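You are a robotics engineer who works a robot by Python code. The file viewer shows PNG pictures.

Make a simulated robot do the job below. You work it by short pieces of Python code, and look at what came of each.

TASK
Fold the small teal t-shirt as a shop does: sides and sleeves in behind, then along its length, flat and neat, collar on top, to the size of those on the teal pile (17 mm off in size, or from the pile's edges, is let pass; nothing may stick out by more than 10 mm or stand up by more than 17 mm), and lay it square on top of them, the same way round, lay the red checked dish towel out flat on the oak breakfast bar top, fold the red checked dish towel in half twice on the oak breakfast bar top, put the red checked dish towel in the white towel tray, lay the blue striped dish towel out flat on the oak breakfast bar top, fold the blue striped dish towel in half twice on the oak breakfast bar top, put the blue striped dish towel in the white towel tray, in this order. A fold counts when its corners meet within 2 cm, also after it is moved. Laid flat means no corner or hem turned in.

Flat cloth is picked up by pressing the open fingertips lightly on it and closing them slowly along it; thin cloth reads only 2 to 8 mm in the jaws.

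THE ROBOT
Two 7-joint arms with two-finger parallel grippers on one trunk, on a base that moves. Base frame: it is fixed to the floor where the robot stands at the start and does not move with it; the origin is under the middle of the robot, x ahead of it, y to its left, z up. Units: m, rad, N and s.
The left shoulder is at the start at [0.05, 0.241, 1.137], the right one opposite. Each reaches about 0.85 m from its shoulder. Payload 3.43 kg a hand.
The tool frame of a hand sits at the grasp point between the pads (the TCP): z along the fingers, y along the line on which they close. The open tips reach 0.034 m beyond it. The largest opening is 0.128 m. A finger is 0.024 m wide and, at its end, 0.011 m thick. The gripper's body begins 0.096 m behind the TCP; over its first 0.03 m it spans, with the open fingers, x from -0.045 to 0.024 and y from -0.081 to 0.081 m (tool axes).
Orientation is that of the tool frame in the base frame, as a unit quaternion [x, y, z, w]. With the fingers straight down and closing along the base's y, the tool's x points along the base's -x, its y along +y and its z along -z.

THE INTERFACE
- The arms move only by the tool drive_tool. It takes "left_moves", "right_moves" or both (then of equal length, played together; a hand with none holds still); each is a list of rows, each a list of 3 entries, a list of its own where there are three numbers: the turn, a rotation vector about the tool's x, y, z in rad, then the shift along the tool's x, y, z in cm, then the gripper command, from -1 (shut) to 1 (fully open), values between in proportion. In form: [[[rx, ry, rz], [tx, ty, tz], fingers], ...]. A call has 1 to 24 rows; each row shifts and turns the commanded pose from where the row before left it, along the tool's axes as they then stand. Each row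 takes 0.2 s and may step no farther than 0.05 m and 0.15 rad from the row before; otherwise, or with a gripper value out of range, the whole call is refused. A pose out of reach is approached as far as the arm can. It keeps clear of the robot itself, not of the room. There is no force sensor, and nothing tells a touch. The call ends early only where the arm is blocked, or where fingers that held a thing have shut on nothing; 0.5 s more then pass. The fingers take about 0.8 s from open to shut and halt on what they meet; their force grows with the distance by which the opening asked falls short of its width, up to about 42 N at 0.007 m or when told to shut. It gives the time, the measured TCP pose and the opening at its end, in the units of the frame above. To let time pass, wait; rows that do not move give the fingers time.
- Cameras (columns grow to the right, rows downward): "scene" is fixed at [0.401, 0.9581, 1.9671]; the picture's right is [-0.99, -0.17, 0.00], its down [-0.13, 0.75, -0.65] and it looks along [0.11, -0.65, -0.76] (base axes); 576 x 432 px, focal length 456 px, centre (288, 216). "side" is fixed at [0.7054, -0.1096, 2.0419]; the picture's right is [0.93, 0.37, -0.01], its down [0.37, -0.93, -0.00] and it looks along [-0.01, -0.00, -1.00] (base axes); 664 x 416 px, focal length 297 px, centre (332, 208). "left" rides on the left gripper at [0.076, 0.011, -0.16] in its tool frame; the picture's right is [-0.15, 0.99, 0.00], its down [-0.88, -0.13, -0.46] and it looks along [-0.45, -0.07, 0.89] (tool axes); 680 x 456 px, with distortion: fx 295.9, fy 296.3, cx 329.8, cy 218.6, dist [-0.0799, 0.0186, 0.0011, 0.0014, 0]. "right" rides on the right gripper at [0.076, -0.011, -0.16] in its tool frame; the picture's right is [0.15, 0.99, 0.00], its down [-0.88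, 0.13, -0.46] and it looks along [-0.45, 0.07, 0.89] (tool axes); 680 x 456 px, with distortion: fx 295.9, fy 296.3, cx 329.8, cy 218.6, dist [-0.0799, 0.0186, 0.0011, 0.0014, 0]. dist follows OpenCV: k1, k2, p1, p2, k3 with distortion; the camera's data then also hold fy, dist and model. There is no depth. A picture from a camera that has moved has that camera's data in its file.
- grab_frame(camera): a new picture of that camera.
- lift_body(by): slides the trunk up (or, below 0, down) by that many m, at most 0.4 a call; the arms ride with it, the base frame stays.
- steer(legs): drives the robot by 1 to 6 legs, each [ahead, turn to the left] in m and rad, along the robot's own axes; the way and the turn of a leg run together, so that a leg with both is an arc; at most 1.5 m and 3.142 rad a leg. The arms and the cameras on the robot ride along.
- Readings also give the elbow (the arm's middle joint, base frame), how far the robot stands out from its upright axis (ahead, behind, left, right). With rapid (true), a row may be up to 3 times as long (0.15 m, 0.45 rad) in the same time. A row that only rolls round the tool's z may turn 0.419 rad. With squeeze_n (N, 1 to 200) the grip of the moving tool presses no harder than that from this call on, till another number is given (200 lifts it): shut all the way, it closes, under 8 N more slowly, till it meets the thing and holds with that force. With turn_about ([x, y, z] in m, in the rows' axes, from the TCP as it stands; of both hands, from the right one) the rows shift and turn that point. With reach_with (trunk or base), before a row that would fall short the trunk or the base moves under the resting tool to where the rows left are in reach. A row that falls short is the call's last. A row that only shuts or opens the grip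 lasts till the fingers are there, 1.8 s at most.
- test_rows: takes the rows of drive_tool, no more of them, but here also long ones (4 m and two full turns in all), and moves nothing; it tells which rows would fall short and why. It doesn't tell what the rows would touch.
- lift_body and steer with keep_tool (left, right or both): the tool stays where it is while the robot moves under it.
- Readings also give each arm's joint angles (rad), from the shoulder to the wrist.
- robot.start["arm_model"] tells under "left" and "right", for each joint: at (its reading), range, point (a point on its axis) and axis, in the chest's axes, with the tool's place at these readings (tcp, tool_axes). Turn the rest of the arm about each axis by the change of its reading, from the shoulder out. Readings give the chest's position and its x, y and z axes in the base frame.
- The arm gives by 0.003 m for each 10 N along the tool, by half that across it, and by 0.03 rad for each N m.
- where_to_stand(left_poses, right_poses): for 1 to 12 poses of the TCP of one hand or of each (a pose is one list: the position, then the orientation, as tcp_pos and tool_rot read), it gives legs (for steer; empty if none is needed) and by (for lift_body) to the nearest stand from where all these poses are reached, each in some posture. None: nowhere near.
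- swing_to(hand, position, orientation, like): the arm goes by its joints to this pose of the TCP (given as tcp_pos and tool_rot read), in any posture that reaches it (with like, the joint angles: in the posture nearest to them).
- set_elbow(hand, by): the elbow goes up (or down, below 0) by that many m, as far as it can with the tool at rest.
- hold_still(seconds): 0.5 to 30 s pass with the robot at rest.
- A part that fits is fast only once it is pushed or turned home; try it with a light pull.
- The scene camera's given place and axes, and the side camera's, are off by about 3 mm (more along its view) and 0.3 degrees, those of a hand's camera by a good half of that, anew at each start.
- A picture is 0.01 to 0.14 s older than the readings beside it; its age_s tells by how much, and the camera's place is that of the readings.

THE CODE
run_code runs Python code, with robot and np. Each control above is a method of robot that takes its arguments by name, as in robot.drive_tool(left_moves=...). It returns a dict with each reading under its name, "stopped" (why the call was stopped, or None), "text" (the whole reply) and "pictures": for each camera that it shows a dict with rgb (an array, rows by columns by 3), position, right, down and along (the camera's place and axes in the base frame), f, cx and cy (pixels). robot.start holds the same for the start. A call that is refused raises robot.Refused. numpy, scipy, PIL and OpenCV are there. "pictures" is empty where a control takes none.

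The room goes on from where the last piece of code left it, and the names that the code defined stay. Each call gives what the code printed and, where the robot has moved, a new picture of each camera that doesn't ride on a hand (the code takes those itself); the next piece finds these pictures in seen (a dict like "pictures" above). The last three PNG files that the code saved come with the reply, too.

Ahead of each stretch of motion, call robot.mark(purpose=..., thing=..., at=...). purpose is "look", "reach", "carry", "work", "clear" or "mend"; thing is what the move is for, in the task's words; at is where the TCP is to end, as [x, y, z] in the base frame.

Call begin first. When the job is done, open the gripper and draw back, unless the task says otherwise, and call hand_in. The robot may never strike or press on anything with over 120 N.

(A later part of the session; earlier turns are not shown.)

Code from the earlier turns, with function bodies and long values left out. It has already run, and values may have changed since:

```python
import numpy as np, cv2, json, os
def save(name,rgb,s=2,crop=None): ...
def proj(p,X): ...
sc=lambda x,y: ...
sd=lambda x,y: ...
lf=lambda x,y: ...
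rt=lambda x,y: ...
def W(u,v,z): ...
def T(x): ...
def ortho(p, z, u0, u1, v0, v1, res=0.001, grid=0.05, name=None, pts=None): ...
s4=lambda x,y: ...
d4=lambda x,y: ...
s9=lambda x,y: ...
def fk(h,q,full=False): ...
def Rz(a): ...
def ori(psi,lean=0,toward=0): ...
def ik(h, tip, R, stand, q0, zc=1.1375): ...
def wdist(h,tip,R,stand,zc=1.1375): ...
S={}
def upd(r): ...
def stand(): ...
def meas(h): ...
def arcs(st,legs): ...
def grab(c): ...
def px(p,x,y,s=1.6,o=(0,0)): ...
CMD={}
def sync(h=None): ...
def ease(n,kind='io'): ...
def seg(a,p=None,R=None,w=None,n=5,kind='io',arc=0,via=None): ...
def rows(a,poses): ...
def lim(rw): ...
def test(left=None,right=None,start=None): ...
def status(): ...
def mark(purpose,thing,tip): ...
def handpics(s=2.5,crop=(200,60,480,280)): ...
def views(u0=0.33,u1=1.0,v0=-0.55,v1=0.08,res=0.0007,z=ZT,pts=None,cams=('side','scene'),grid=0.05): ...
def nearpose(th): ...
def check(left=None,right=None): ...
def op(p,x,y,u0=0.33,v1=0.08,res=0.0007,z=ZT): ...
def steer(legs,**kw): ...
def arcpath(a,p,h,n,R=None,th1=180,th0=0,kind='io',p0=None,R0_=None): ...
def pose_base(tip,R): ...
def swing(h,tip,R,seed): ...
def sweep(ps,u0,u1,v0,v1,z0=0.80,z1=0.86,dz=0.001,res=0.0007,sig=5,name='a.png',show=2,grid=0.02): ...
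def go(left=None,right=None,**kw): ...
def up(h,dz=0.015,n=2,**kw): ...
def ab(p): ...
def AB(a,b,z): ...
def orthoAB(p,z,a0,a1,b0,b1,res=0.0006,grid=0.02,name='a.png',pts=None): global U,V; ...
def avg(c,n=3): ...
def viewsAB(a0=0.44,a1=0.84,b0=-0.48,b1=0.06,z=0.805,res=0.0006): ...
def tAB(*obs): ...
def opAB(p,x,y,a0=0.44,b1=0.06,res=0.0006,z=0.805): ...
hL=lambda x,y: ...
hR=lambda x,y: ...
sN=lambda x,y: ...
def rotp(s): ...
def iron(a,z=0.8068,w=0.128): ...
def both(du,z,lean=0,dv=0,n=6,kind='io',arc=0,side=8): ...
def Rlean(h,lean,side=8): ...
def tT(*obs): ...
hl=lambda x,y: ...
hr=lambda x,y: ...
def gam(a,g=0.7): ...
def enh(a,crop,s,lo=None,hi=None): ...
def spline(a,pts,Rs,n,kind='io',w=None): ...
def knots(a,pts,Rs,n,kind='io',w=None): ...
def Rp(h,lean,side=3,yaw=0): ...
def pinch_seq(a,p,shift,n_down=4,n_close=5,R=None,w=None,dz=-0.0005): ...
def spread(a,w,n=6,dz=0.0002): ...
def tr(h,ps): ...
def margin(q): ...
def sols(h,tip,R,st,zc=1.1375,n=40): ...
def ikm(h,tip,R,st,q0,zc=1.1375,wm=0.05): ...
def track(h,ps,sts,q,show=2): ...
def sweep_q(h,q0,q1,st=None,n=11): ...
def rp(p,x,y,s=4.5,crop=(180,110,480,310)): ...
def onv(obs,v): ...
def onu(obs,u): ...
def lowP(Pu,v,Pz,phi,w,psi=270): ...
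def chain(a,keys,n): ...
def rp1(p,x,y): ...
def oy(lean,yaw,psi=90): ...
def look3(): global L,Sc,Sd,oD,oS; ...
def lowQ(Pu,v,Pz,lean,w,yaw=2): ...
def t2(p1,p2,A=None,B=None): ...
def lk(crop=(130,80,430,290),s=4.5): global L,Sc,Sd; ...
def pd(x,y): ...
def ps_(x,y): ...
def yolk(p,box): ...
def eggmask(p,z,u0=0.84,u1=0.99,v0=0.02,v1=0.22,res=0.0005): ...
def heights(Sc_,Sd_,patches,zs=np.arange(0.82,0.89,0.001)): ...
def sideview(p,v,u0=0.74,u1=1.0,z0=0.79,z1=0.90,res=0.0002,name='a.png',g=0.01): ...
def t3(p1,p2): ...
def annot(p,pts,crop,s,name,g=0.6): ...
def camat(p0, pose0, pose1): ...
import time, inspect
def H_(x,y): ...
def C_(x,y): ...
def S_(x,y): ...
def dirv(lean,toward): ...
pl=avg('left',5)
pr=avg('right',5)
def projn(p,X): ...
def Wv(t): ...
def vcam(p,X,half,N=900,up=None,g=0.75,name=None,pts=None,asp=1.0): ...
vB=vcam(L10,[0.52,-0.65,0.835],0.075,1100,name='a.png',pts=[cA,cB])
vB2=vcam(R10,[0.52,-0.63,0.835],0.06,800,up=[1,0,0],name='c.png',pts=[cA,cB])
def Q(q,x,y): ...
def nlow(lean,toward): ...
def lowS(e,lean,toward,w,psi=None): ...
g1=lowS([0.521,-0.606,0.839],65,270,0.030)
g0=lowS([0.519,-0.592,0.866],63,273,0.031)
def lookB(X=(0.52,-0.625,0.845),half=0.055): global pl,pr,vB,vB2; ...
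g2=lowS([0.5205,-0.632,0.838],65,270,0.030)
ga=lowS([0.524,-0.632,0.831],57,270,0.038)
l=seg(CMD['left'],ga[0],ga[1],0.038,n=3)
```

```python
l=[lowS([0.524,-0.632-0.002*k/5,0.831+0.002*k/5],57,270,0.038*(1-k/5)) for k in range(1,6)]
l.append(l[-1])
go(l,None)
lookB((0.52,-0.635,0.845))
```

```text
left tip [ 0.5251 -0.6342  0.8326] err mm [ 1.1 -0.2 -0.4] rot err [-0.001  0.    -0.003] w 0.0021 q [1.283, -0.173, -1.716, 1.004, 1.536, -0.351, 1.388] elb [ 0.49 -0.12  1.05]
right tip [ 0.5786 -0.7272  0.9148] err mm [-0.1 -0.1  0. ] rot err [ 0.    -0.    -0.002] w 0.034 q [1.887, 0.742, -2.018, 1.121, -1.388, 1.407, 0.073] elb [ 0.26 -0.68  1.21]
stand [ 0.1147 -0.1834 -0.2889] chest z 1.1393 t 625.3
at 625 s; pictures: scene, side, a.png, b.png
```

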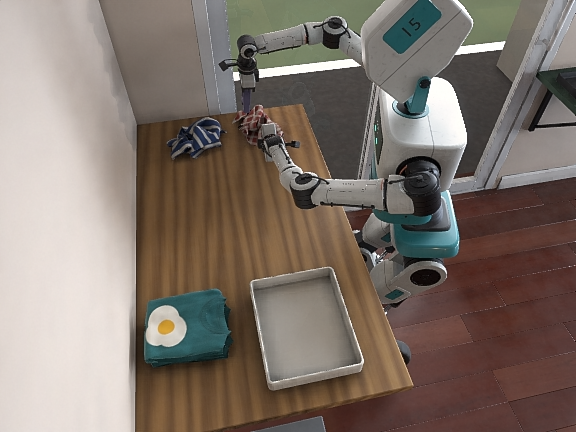

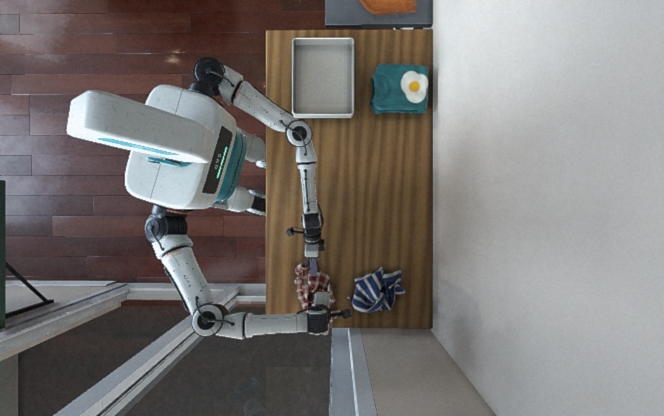

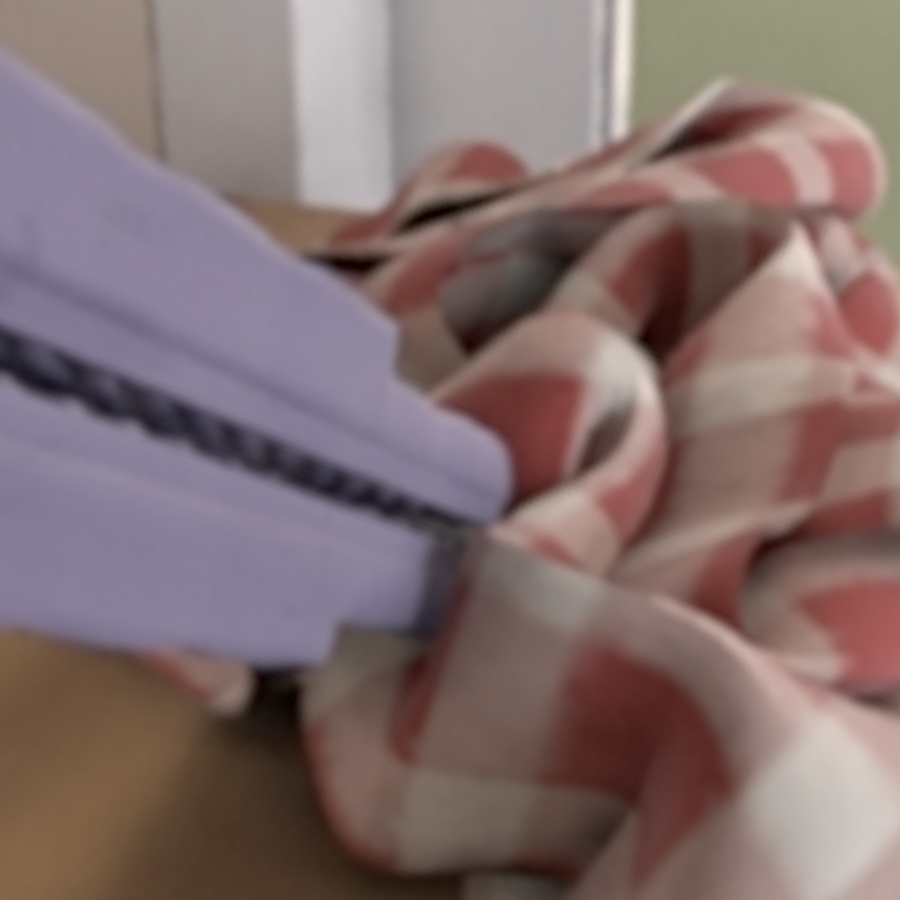

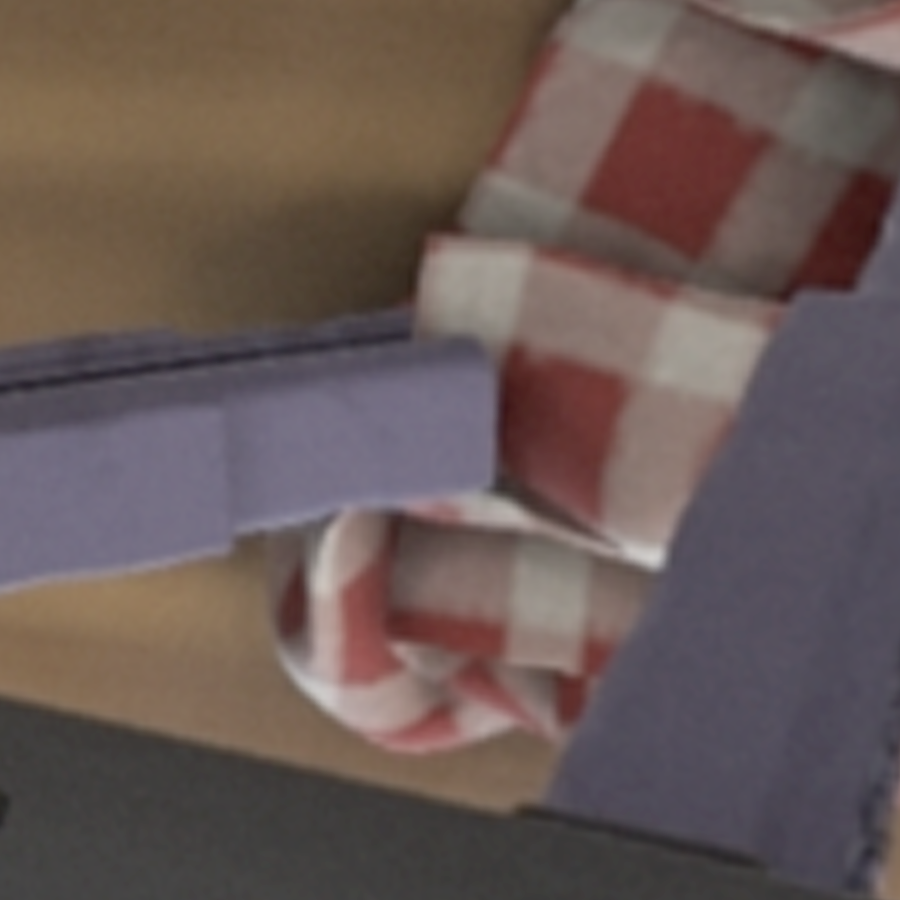

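```python
mark('work','red checked dish towel, lift corner',[0.55,-0.58,0.94])
l=seg(CMD['left'],np.array([0.55,-0.585,0.94]),ori(0,57,272),0,n=6,via=None)
go(l,None)
pl=avg('left',4); pr=avg('right',4)
vB=vcam(pl,(0.55,-0.66,0.87),0.12,1000,name='a.png')
vB2=vcam(pr,(0.56,-0.69,0.84),0.15,1000,up=[1,0,0],name='b.png')
```

```text
left tip [ 0.5506 -0.5855  0.9402] err mm [ 0.6 -0.5  0.2] rot err [-0.001 -0.001  0.002] w 0.0021 q [1.539, 0.04, -1.693, 1.34, 1.457, -0.45, 1.667] elb [ 0.53 -0.06  1.12]
right tip [ 0.5787 -0.7272  0.9147] err mm [-0.  -0.1 -0.1] rot err [ 0.    -0.    -0.002] w 0.034 q [1.888, 0.742, -2.016, 1.121, -1.386, 1.41, 0.073] elb [ 0.26 -0.68  1.2 ]
stand [ 0.1147 -0.1834 -0.2889] chest z 1.1379 t 626.9
at 627 s; pictures: scene, side, a.png, b.png
```

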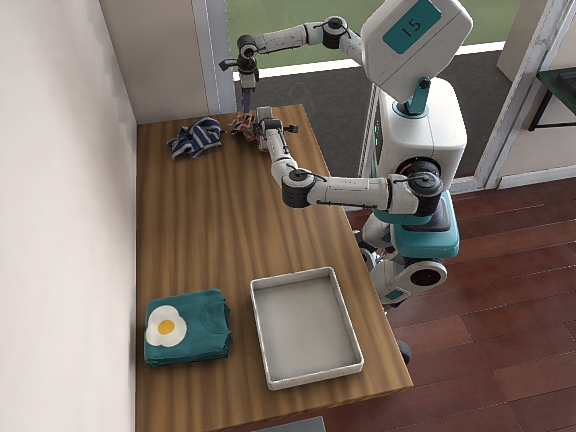

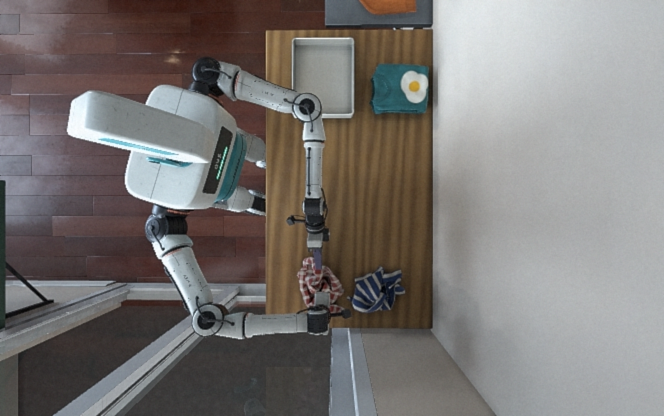

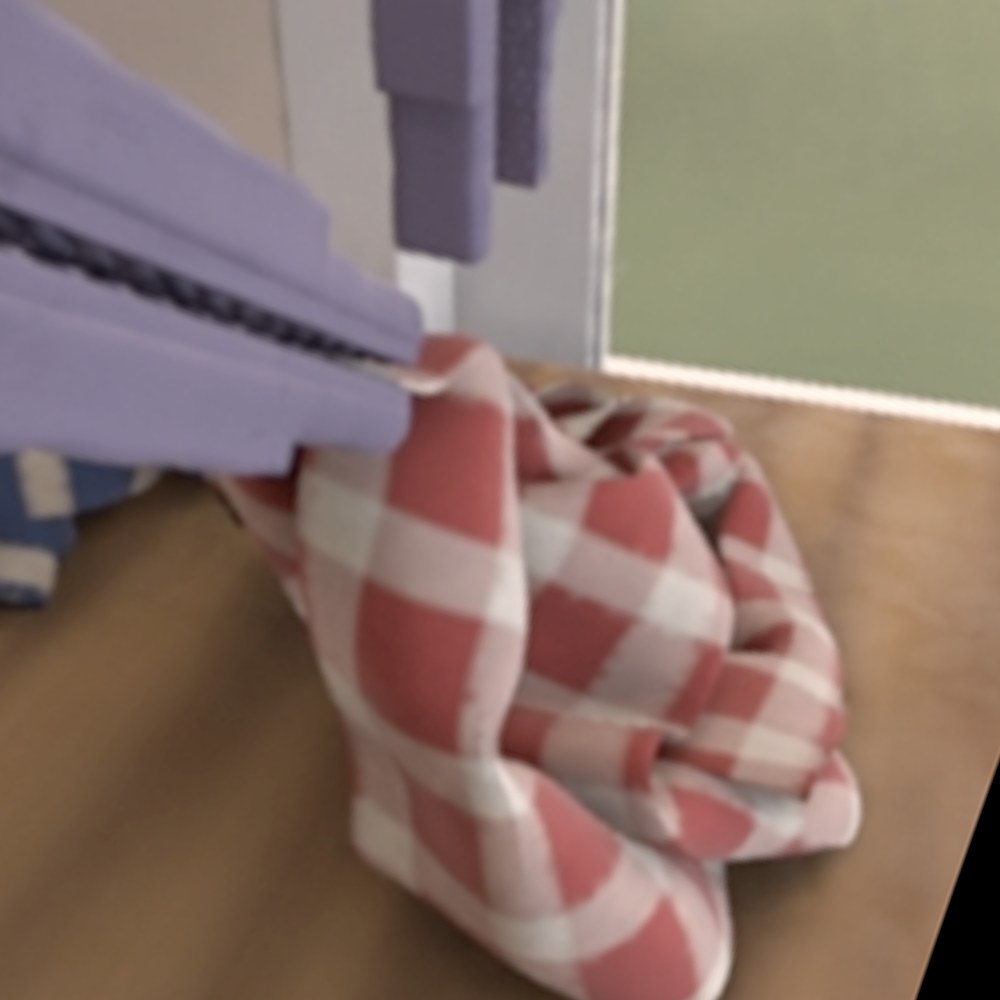

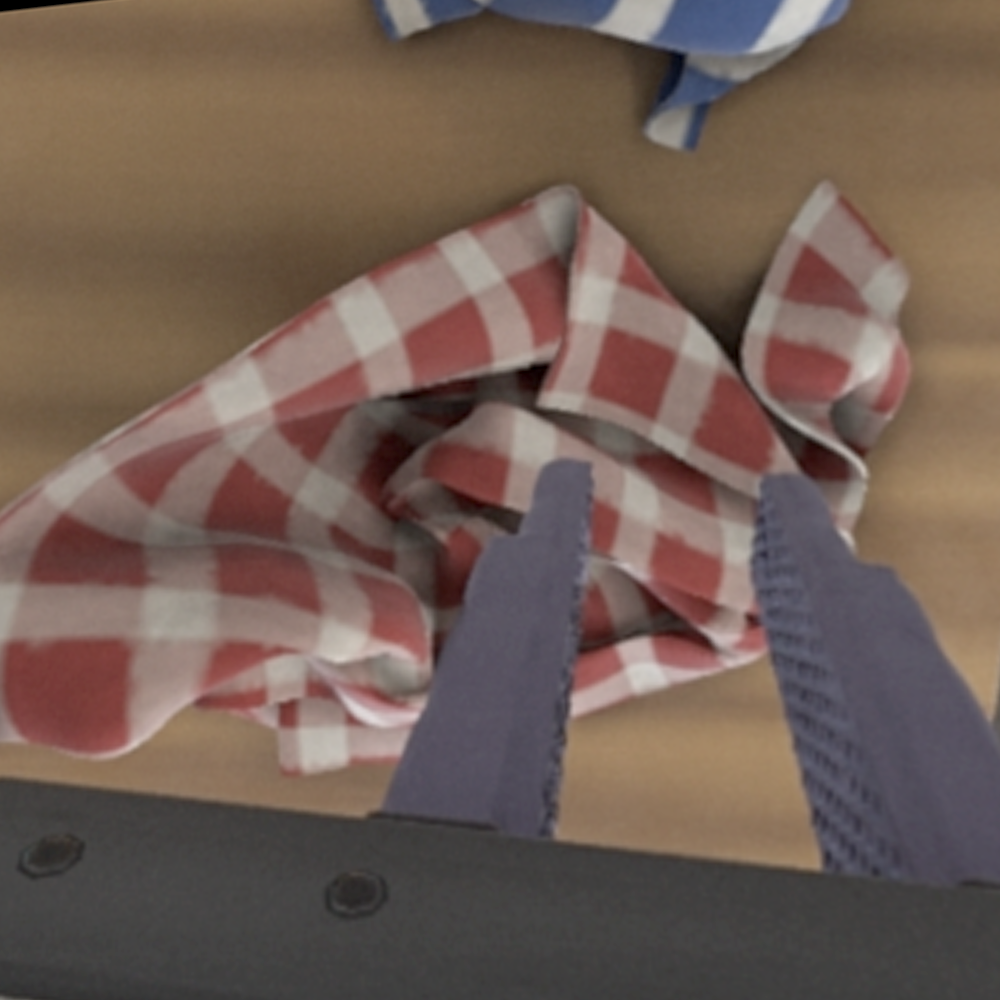

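```python
pl=avg('left',6); pr=avg('right',6); pc=avg('scene',6); ps=avg('side',6)
vB=vcam(pl,(0.48,-0.65,0.82),0.07,900,name='a.png')
vB2=vcam(pr,(0.48,-0.65,0.82),0.07,900,up=[1,0,0],name='b.png')
vS=vcam(ps,(0.52,-0.68,0.82),0.15,900,up=[1,0,0],name='c.png')
```

```text
at 627 s; pictures: a.png, b.png, c.png
```

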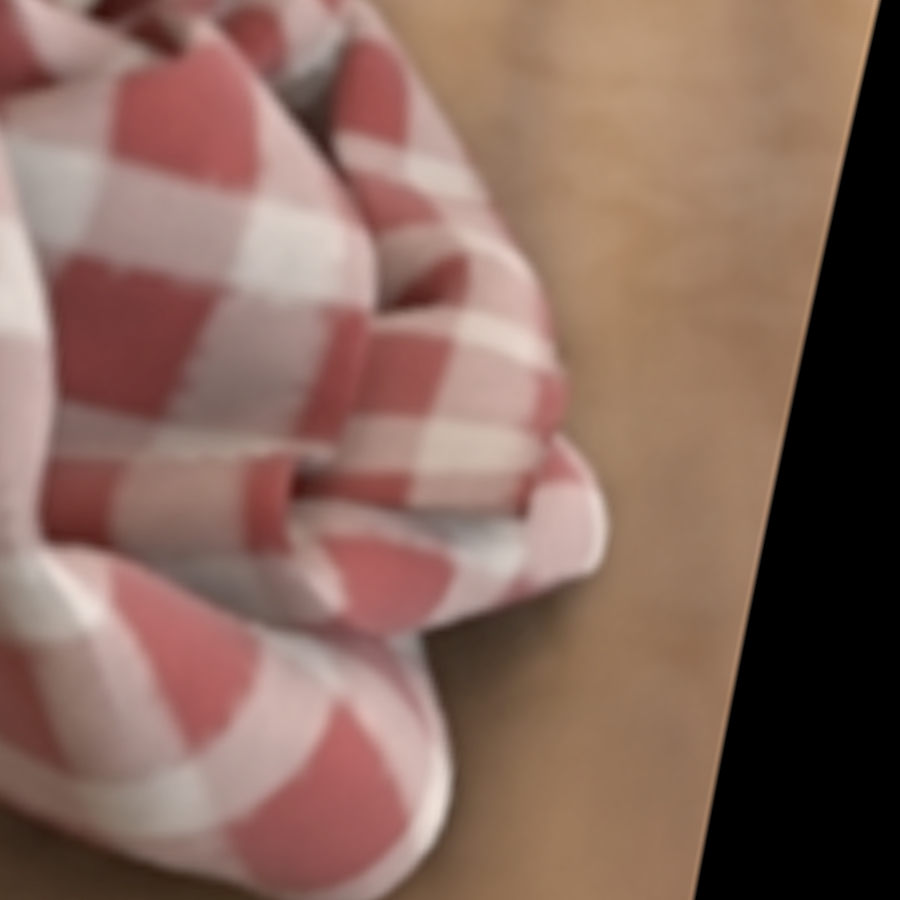

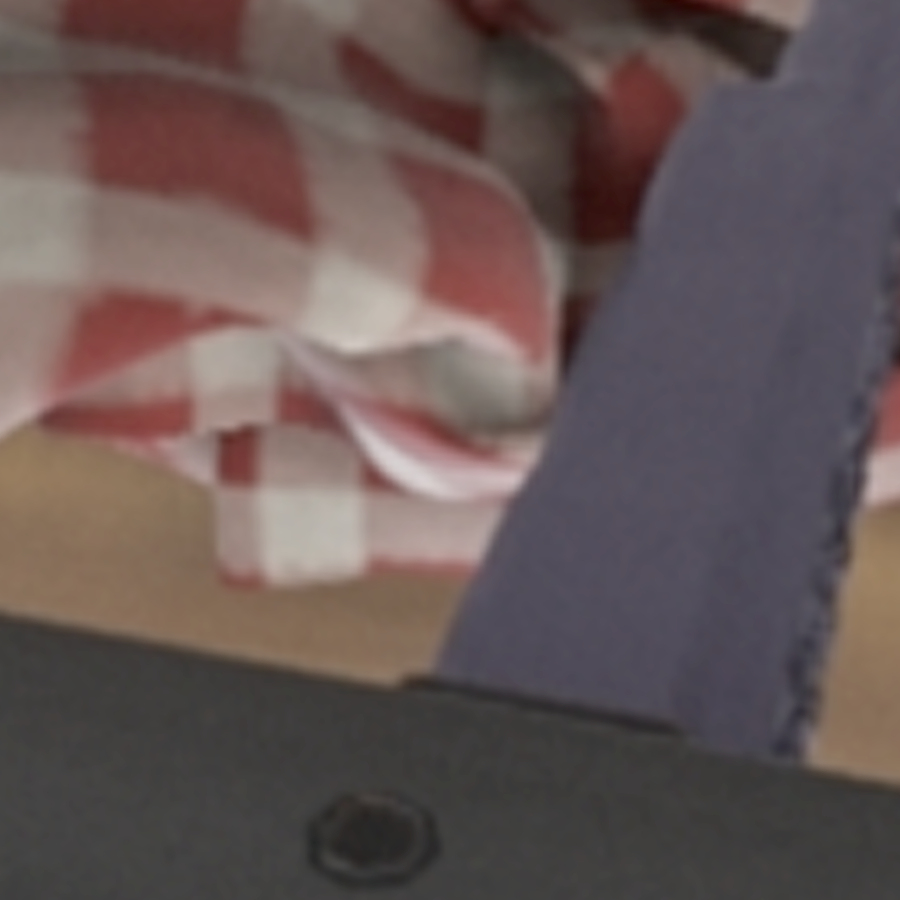

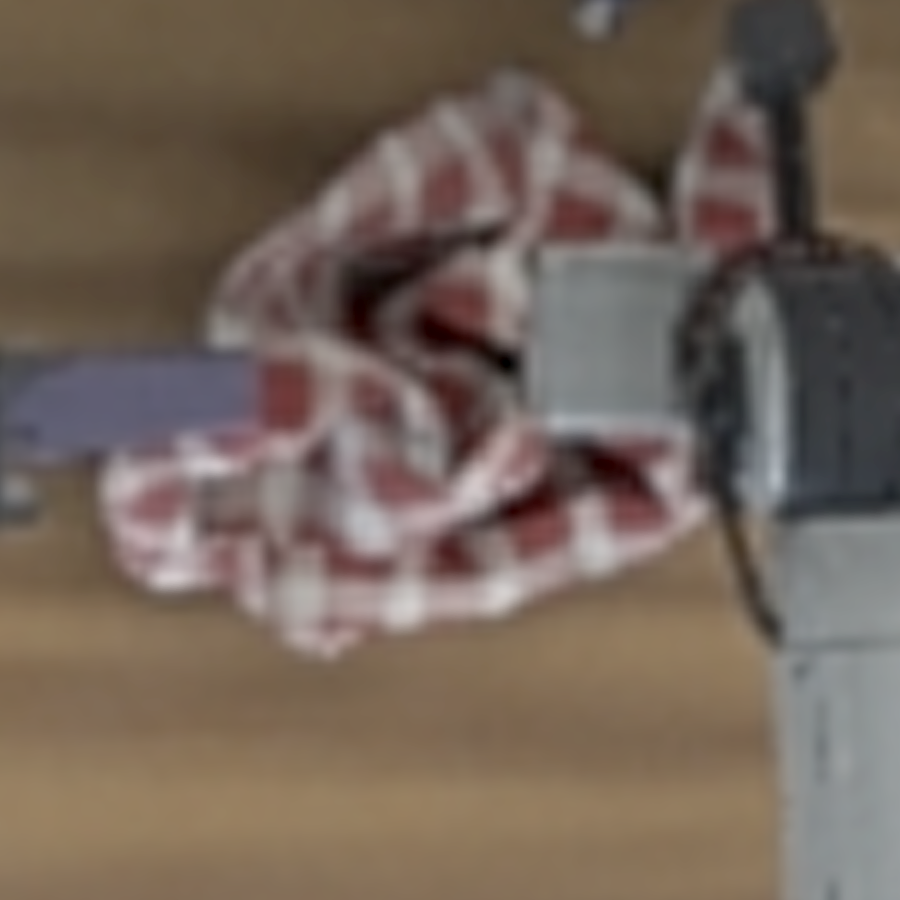

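```python
l=spline(CMD['left'],[np.array([0.555,-0.49,1.12]),np.array([0.55,-0.30,1.37])],[ori(35,56,274),ori(85,55,275)],18)
r=spline(CMD['right'],[np.array([0.57,-0.70,1.00]),np.array([0.52,-0.50,0.99])],[ori(205,5,80),ori(262,45,80)],15,w=[0.04,0.05])
r=[CMD['right']]*3+r
print(check(l,r))
mark('work','red checked dish towel, lift to hang',l[-1][0])
go(l,r)
robot.hold_still(seconds=0.8)
pr=avg('right',4); pc=avg('scene',4); ps=avg('side',4)
save('a.png',gam(pr['rgb'],0.8),2)
vC=vcam(pc,(0.55,-0.32,1.05),0.3,1000,name='b.png')
```

```text
every row is in reach
left tip [ 0.5508 -0.3001  1.37  ] err mm [ 0.8 -0.1  0. ] rot err [ 0.004 -0.001 -0.001] w 0.0021 q [2.257, 0.588, -1.253, 1.349, 2.22, -1.361, 2.88] elb [0.47 0.13 1.32]
right tip [ 0.52   -0.5     0.9905] err mm [ 0.  -0.   0.5] rot err [ 0.003 -0.001  0.002] w 0.0509 q [1.681, 1.035, -1.597, 1.506, -0.775, 1.372, -1.3] elb [ 0.19 -0.72  1.16]
stand [ 0.1147 -0.1834 -0.2889] chest z 1.1397 t 631.4
at 635 s; pictures: scene, side, a.png, b.png
```

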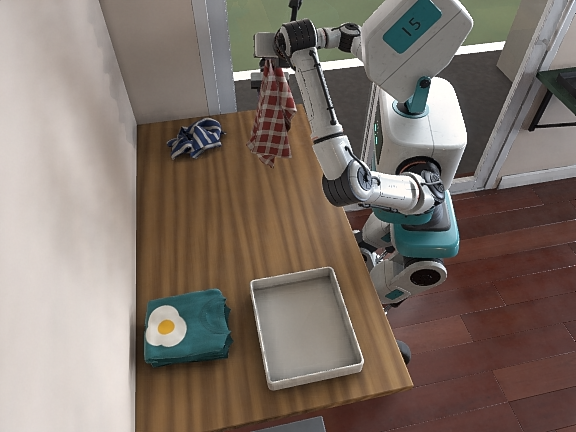

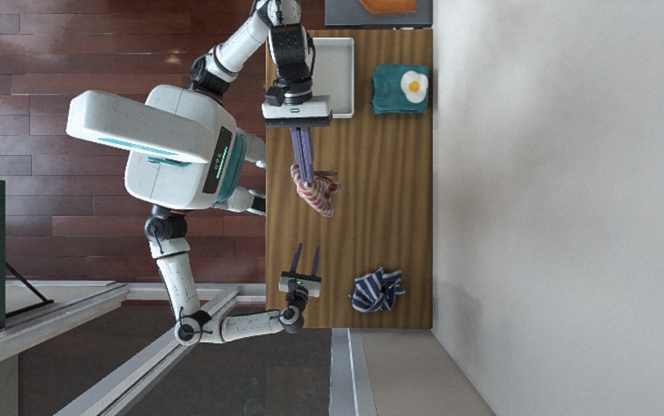

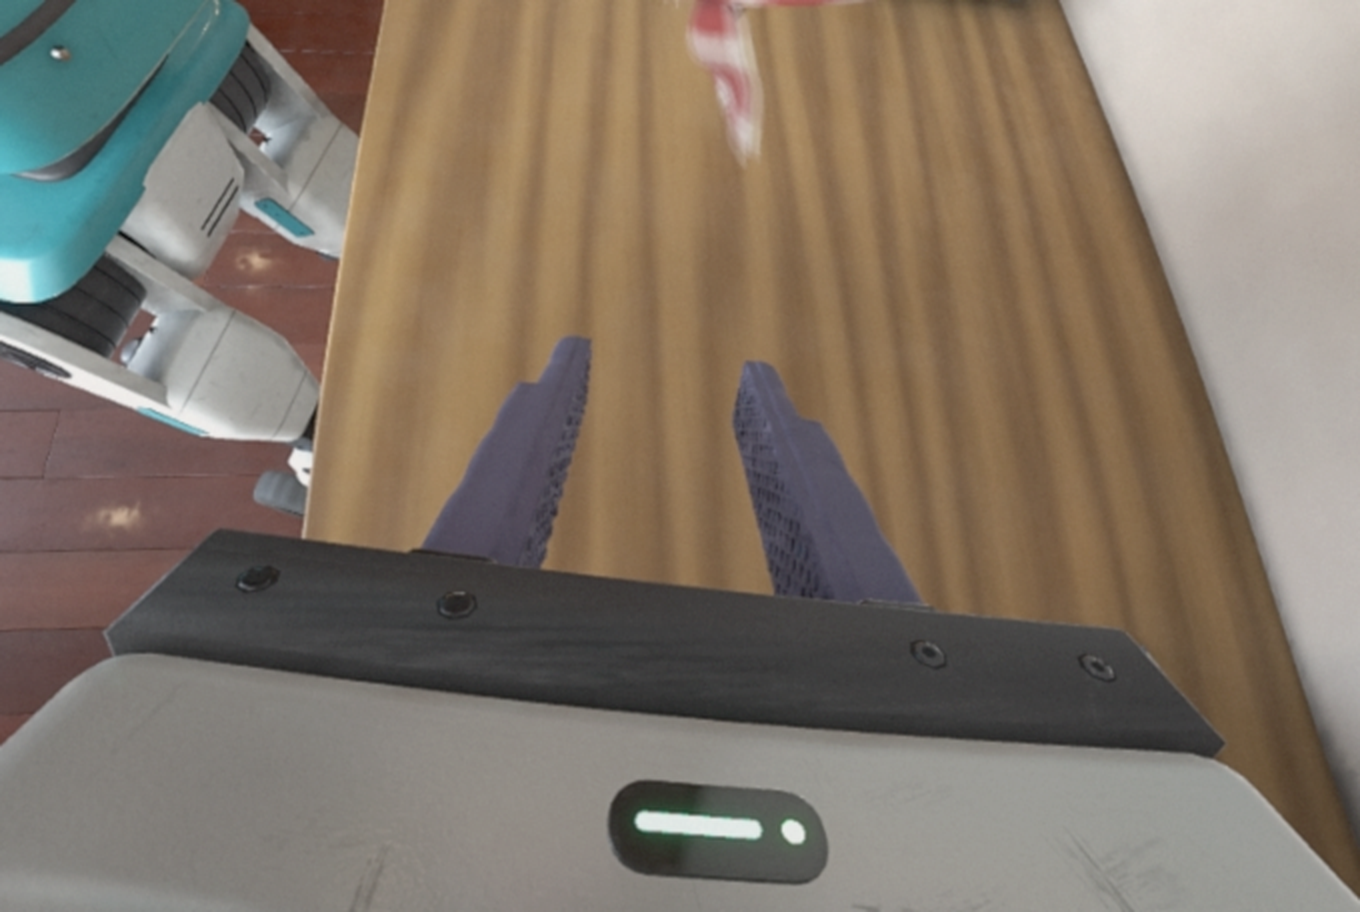

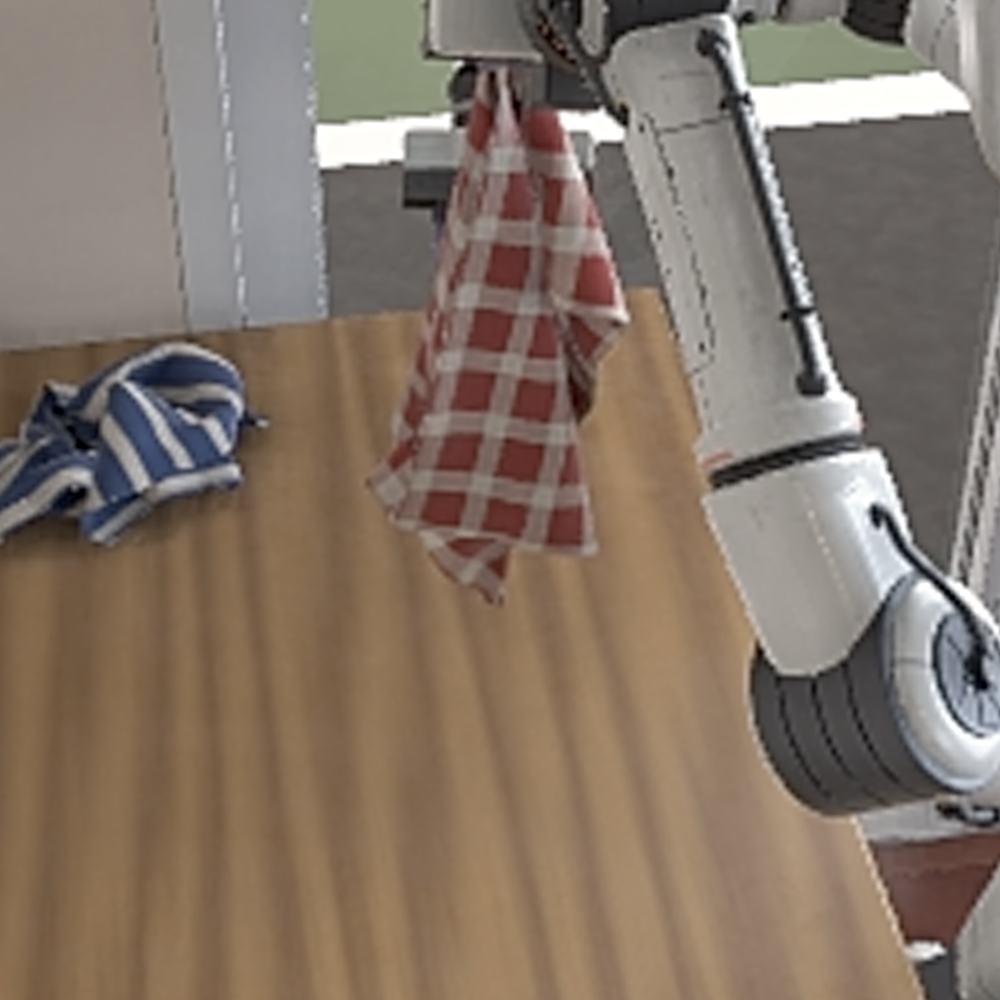

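```python
pr=avg('right',3); pc=avg('scene',5); ps=avg('side',5); pl=avg('left',3)
print(S['t'])
vC=vcam(pc,(0.55,-0.32,1.05),0.22,1000,name='a.png')
vS=vcam(ps,(0.55,-0.32,1.0),0.15,900,up=[1,0,0],name='b.png')
save('c.png',np.vstack([gam(pr['rgb'],0.8)[:230],gam(pl['rgb'],0.8)[:330]]),1.7)
```

```text
631.4
at 635 s; pictures: a.png, b.png, c.png
```

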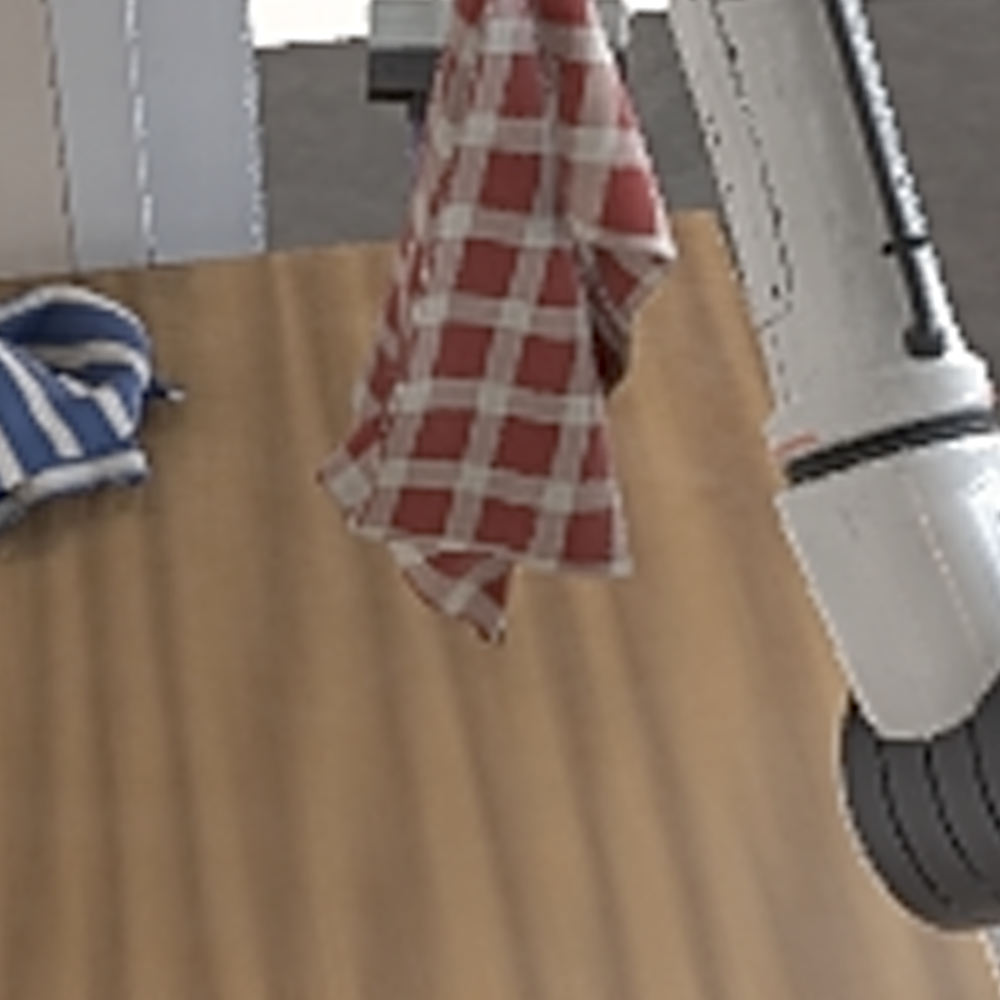

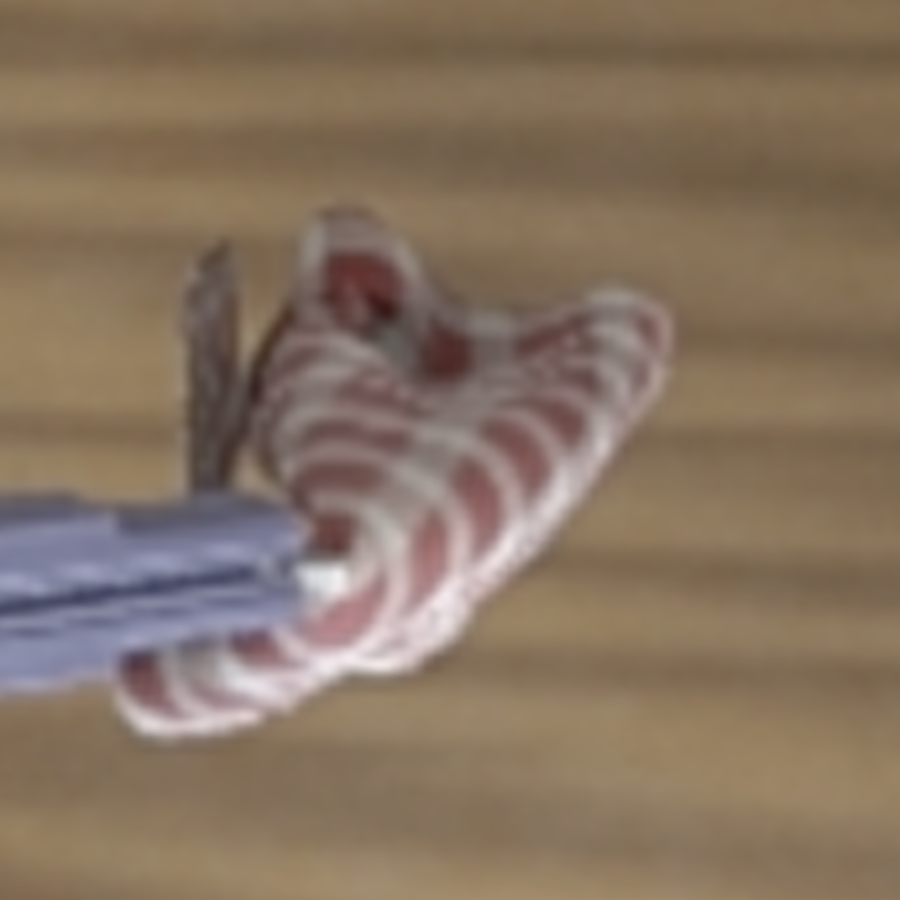

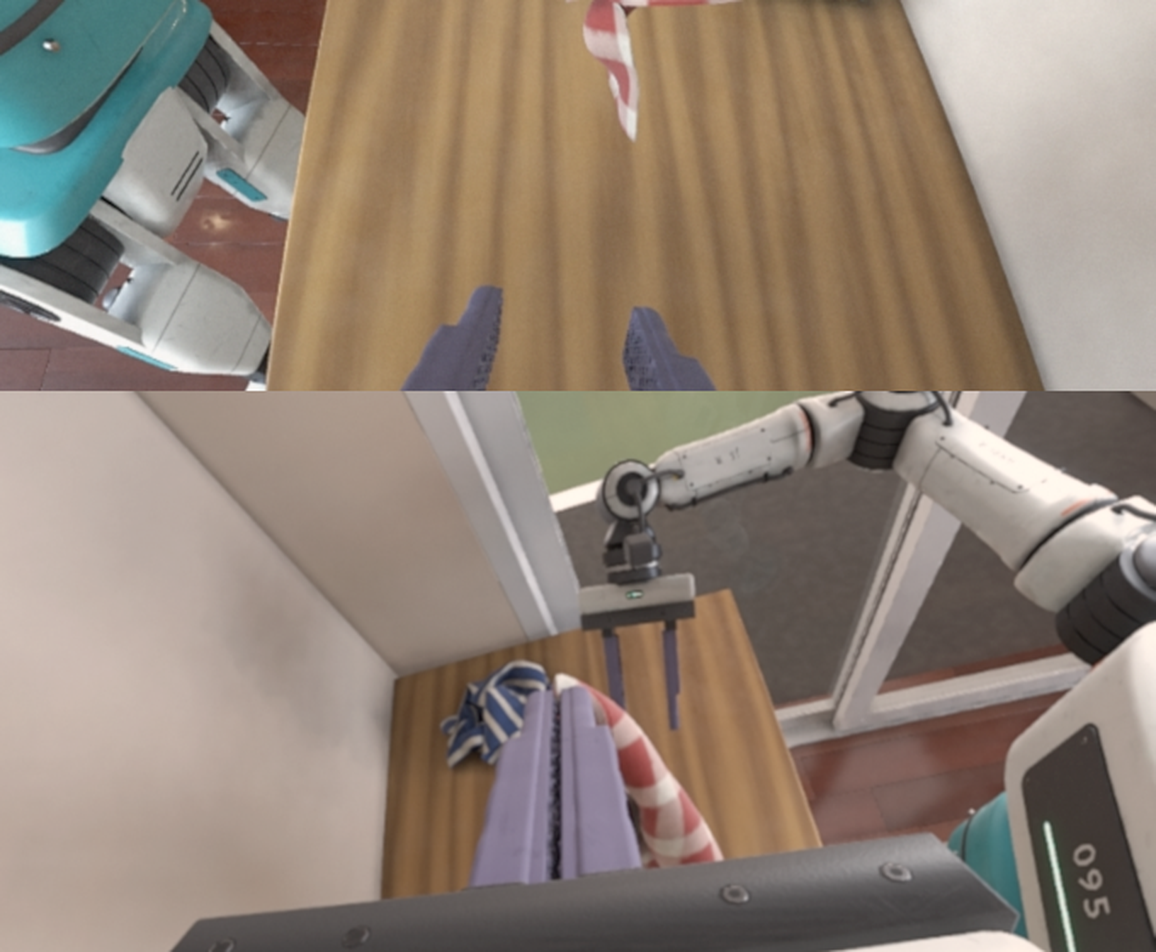

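```python
print('bend',tT(Q(vC,355,530),Q(vS,215,245)))
print('bend2',tT(Q(vC,320,478),Q(vS,345,210)))
print('A',tT(Q(vC,675,255),Q(vS,135,725)))
print('C',tT(Q(vC,497,640),px(pr,633,140,1.7,(0,0))))
for vv in (-0.24,-0.25,-0.26): print('D',onv(Q(vC,632,574),vv))
st=arcs(stand(),[[0.036,0.295]]);print(st)
ql=np.array(S['left_joint angles']);qr=np.array(S['right_joint angles'])
for tipx in ([0.60,-0.175,1.37],[0.64,-0.2,1.38]):
  for ps_,ln_,tw in [(102,55,292),(130,55,320),(160,55,350),(100,55,330),(90,55,345),(70,55,345),(110,30,330),(110,70,330),(90,70,350)]:
    q,e_,el=ik('left',np.array(tipx),ori(ps_,ln_,tw),st,ql)
    print(tipx,ps_,ln_,tw,q.round(2),round(float(e_),4),el.round(2))
```

```text
bend (array([ 0.6198, -0.2537,  1.0997]), [0.002, 0.002])
bend2 (array([ 0.6299, -0.2927,  1.0967]), [0.0016, 0.0016])
A (array([ 0.4923, -0.2472,  1.2286]), [0.001, 0.001])
C (array([ 0.5615, -0.3533,  0.94  ]), [0.0156, 0.0156])
D [ 0.5075 -0.24    1.0705]
D [ 0.5052 -0.25    1.0613]
D [ 0.503  -0.26    1.0522]
[ 0.1502 -0.1885  0.0061]
[0.6, -0.175, 1.37] 102 55 292 [ 2.26  0.59 -1.25  1.35  2.22 -1.36  2.88] 0.0 [0.4  0.21 1.31]
[0.6, -0.175, 1.37] 130 55 320 [ 2.95  0.46 -2.17  1.47  2.69 -0.99  2.98] 0.0111 [0.26 0.18 1.41]
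[0.6, -0.175, 1.37] 160 55 350 [ 2.95 -0.02 -2.44  0.89  2.84 -1.43  2.98] 0.0562 [0.27 0.03 1.44]
[0.6, -0.175, 1.37] 100 55 330 [ 2.71  0.51 -1.66  1.59  2.   -1.23  2.98] 0.0 [0.32 0.19 1.39]
[0.6, -0.175, 1.37] 90 55 345 [ 2.61  0.38 -1.46  1.55  1.74 -1.52  2.87] 0.0 [0.35 0.15 1.39]
[0.6, -0.175, 1.37] 70 55 345 [ 2.6   0.38 -1.44  1.55  1.73 -1.53  2.52] 0.0 [0.35 0.15 1.39]
[0.6, -0.175, 1.37] 110 30 330 [ 2.55  0.14 -1.47  0.88  2.06 -1.83  2.87] 0.0 [0.37 0.08 1.4 ]
[0.6, -0.175, 1.37] 110 70 330 [ 2.95  0.61 -2.02  1.78  2.17 -0.78  2.98] 0.0123 [0.26 0.22 1.39]
[0.6, -0.175, 1.37] 90 70 350 [ 2.23  0.29 -1.02  1.83  1.15 -1.86  2.98] 0.0 [0.43 0.13 1.33]
[0.64, -0.2, 1.38] 102 55 292 [ 2.25  0.44 -1.27  1.13  2.2  -1.38  2.79] 0.0 [0.42 0.17 1.32]
[0.64, -0.2, 1.38] 130 55 320 [ 2.95  0.3  -2.27  1.35  2.77 -0.93  2.98] 0.0038 [0.27 0.13 1.43]
[0.64, -0.2, 1.38] 160 55 350 [ 2.95 -0.04 -2.46  0.93  2.84 -1.26  2.98] 0.0404 [0.27 0.03 1.44]
[0.64, -0.2, 1.38] 100 55 330 [ 2.49  0.39 -1.44  1.41  1.8  -1.35  2.96] 0.0 [0.37 0.15 1.37]
[0.64, -0.2, 1.38] 90 55 345 [ 2.58  0.26 -1.51  1.37  1.72 -1.46  2.78] 0.0 [0.36 0.12 1.4 ]
[0.64, -0.2, 1.38] 70 55 345 [ 2.58  0.26 -1.5   1.37  1.71 -1.47  2.44] 0.0 [0.36 0.12 1.4 ]
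[0.64, -0.2, 1.38] 110 30 330 [ 2.53 -0.11 -1.5   0.41  2.   -1.87  2.65] 0.0 [ 0.37 -0.    1.39]
[0.64, -0.2, 1.38] 110 70 330 [ 2.95  0.45 -2.12  1.66  2.23 -0.68  2.98] 0.0086 [0.26 0.17 1.42]
[0.64, -0.2, 1.38] 90 70 350 [ 2.39  0.29 -1.29  1.67  1.25 -1.6   2.98] 0.0 [0.4  0.12 1.36]
at 635 s; pictures: none, as the robot has not moved
```

```python
pc=avg('scene',10); pr=avg('right',5)
vC=vcam(pc,(0.55,-0.29,1.17),0.11,700,name='a.png',asp=1.9,g=0.7)
vR=vcam(pr,(0.55,-0.32,0.97),0.1,800,name='b.png')
print('C',tT(Q(vC,0,0),Q(vR,0,0)) if False else '')
```

```text
C
at 635 s; pictures: a.png, b.png
```

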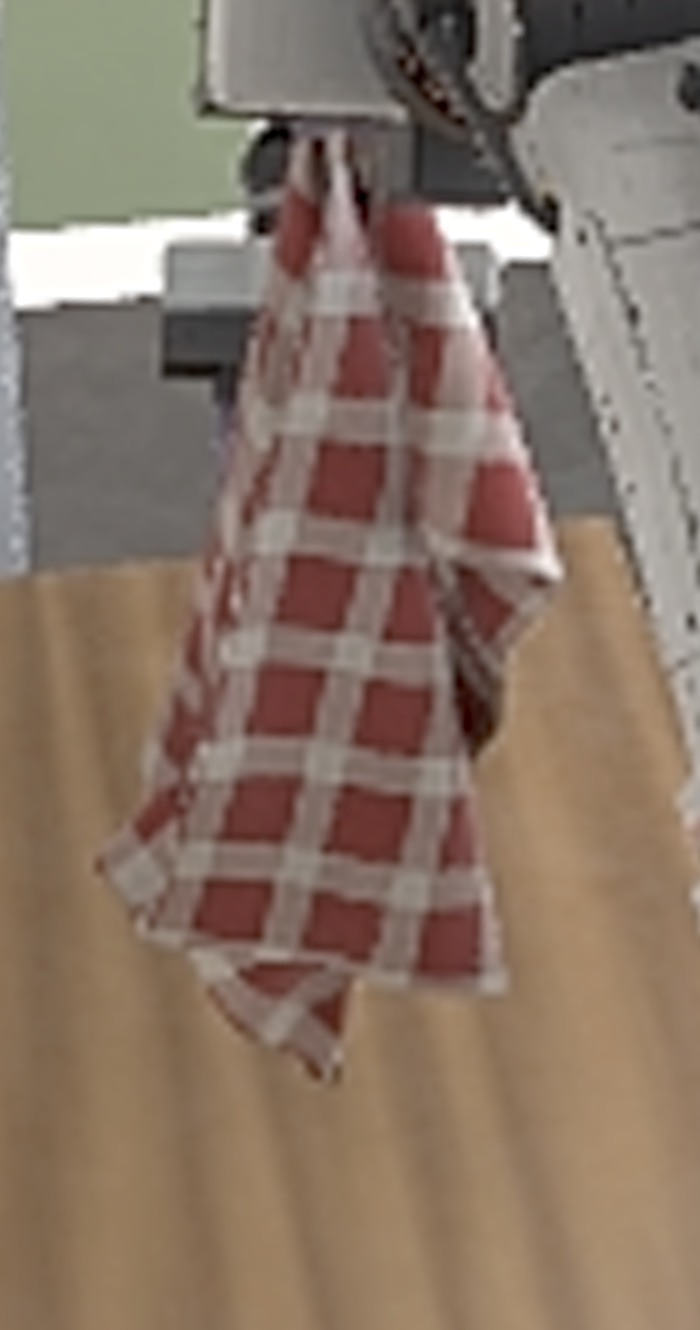

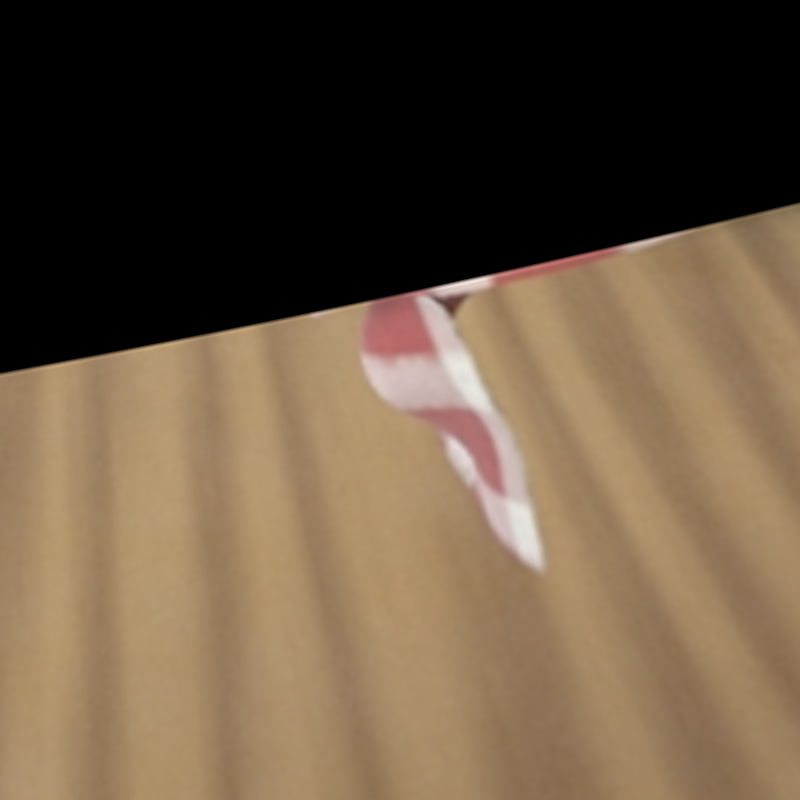

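```python
mark('reach','red checked dish towel, second corner',[0.57,-0.40,1.11])
steer([[0.034,0.295]])
sync(); print(CMD['left'][0],CMD['right'][0])
r=seg(CMD['right'],np.array([0.565,-0.41,1.11]),ori(262,86,82),0.05,n=8)
go(None,r)
robot.hold_still(seconds=1.0)
time.sleep(2.5)
pr=avg('right',3); pc=avg('scene',5); ps=avg('side',5)
Xc=CMD['left'][0]+[0,0,-0.25]
vR=vcam(pr,Xc,0.13,700,name='a.png',asp=1.7)
vC=vcam(pc,Xc,0.13,700,name='b.png',asp=1.7)
vS=vcam(ps,Xc,0.13,700,up=[1,0,0],name='c.png')
```

```text
[ 0.6002 -0.1726  1.3695] [ 0.6286 -0.3731  0.9904]
left tip [ 0.6003 -0.1727  1.3695] err mm [ 0.1 -0.   0. ] rot err [0. 0. 0.] w 0.0019 q [2.255, 0.588, -1.253, 1.349, 2.22, -1.361, 2.88] elb [0.4  0.21 1.31]
right tip [ 0.5657 -0.4099  1.1097] err mm [ 0.7  0.1 -0.3] rot err [ 0.002  0.002 -0.001] w 0.0509 q [1.433, 1.538, -1.466, 1.801, -0.073, 1.161, -1.574] elb [ 0.23 -0.74  1.14]
stand [ 0.1531 -0.1876  0.0071] chest z 1.1398 t 639.8
at 644 s; pictures: scene, side, a.png, b.png, c.png
```

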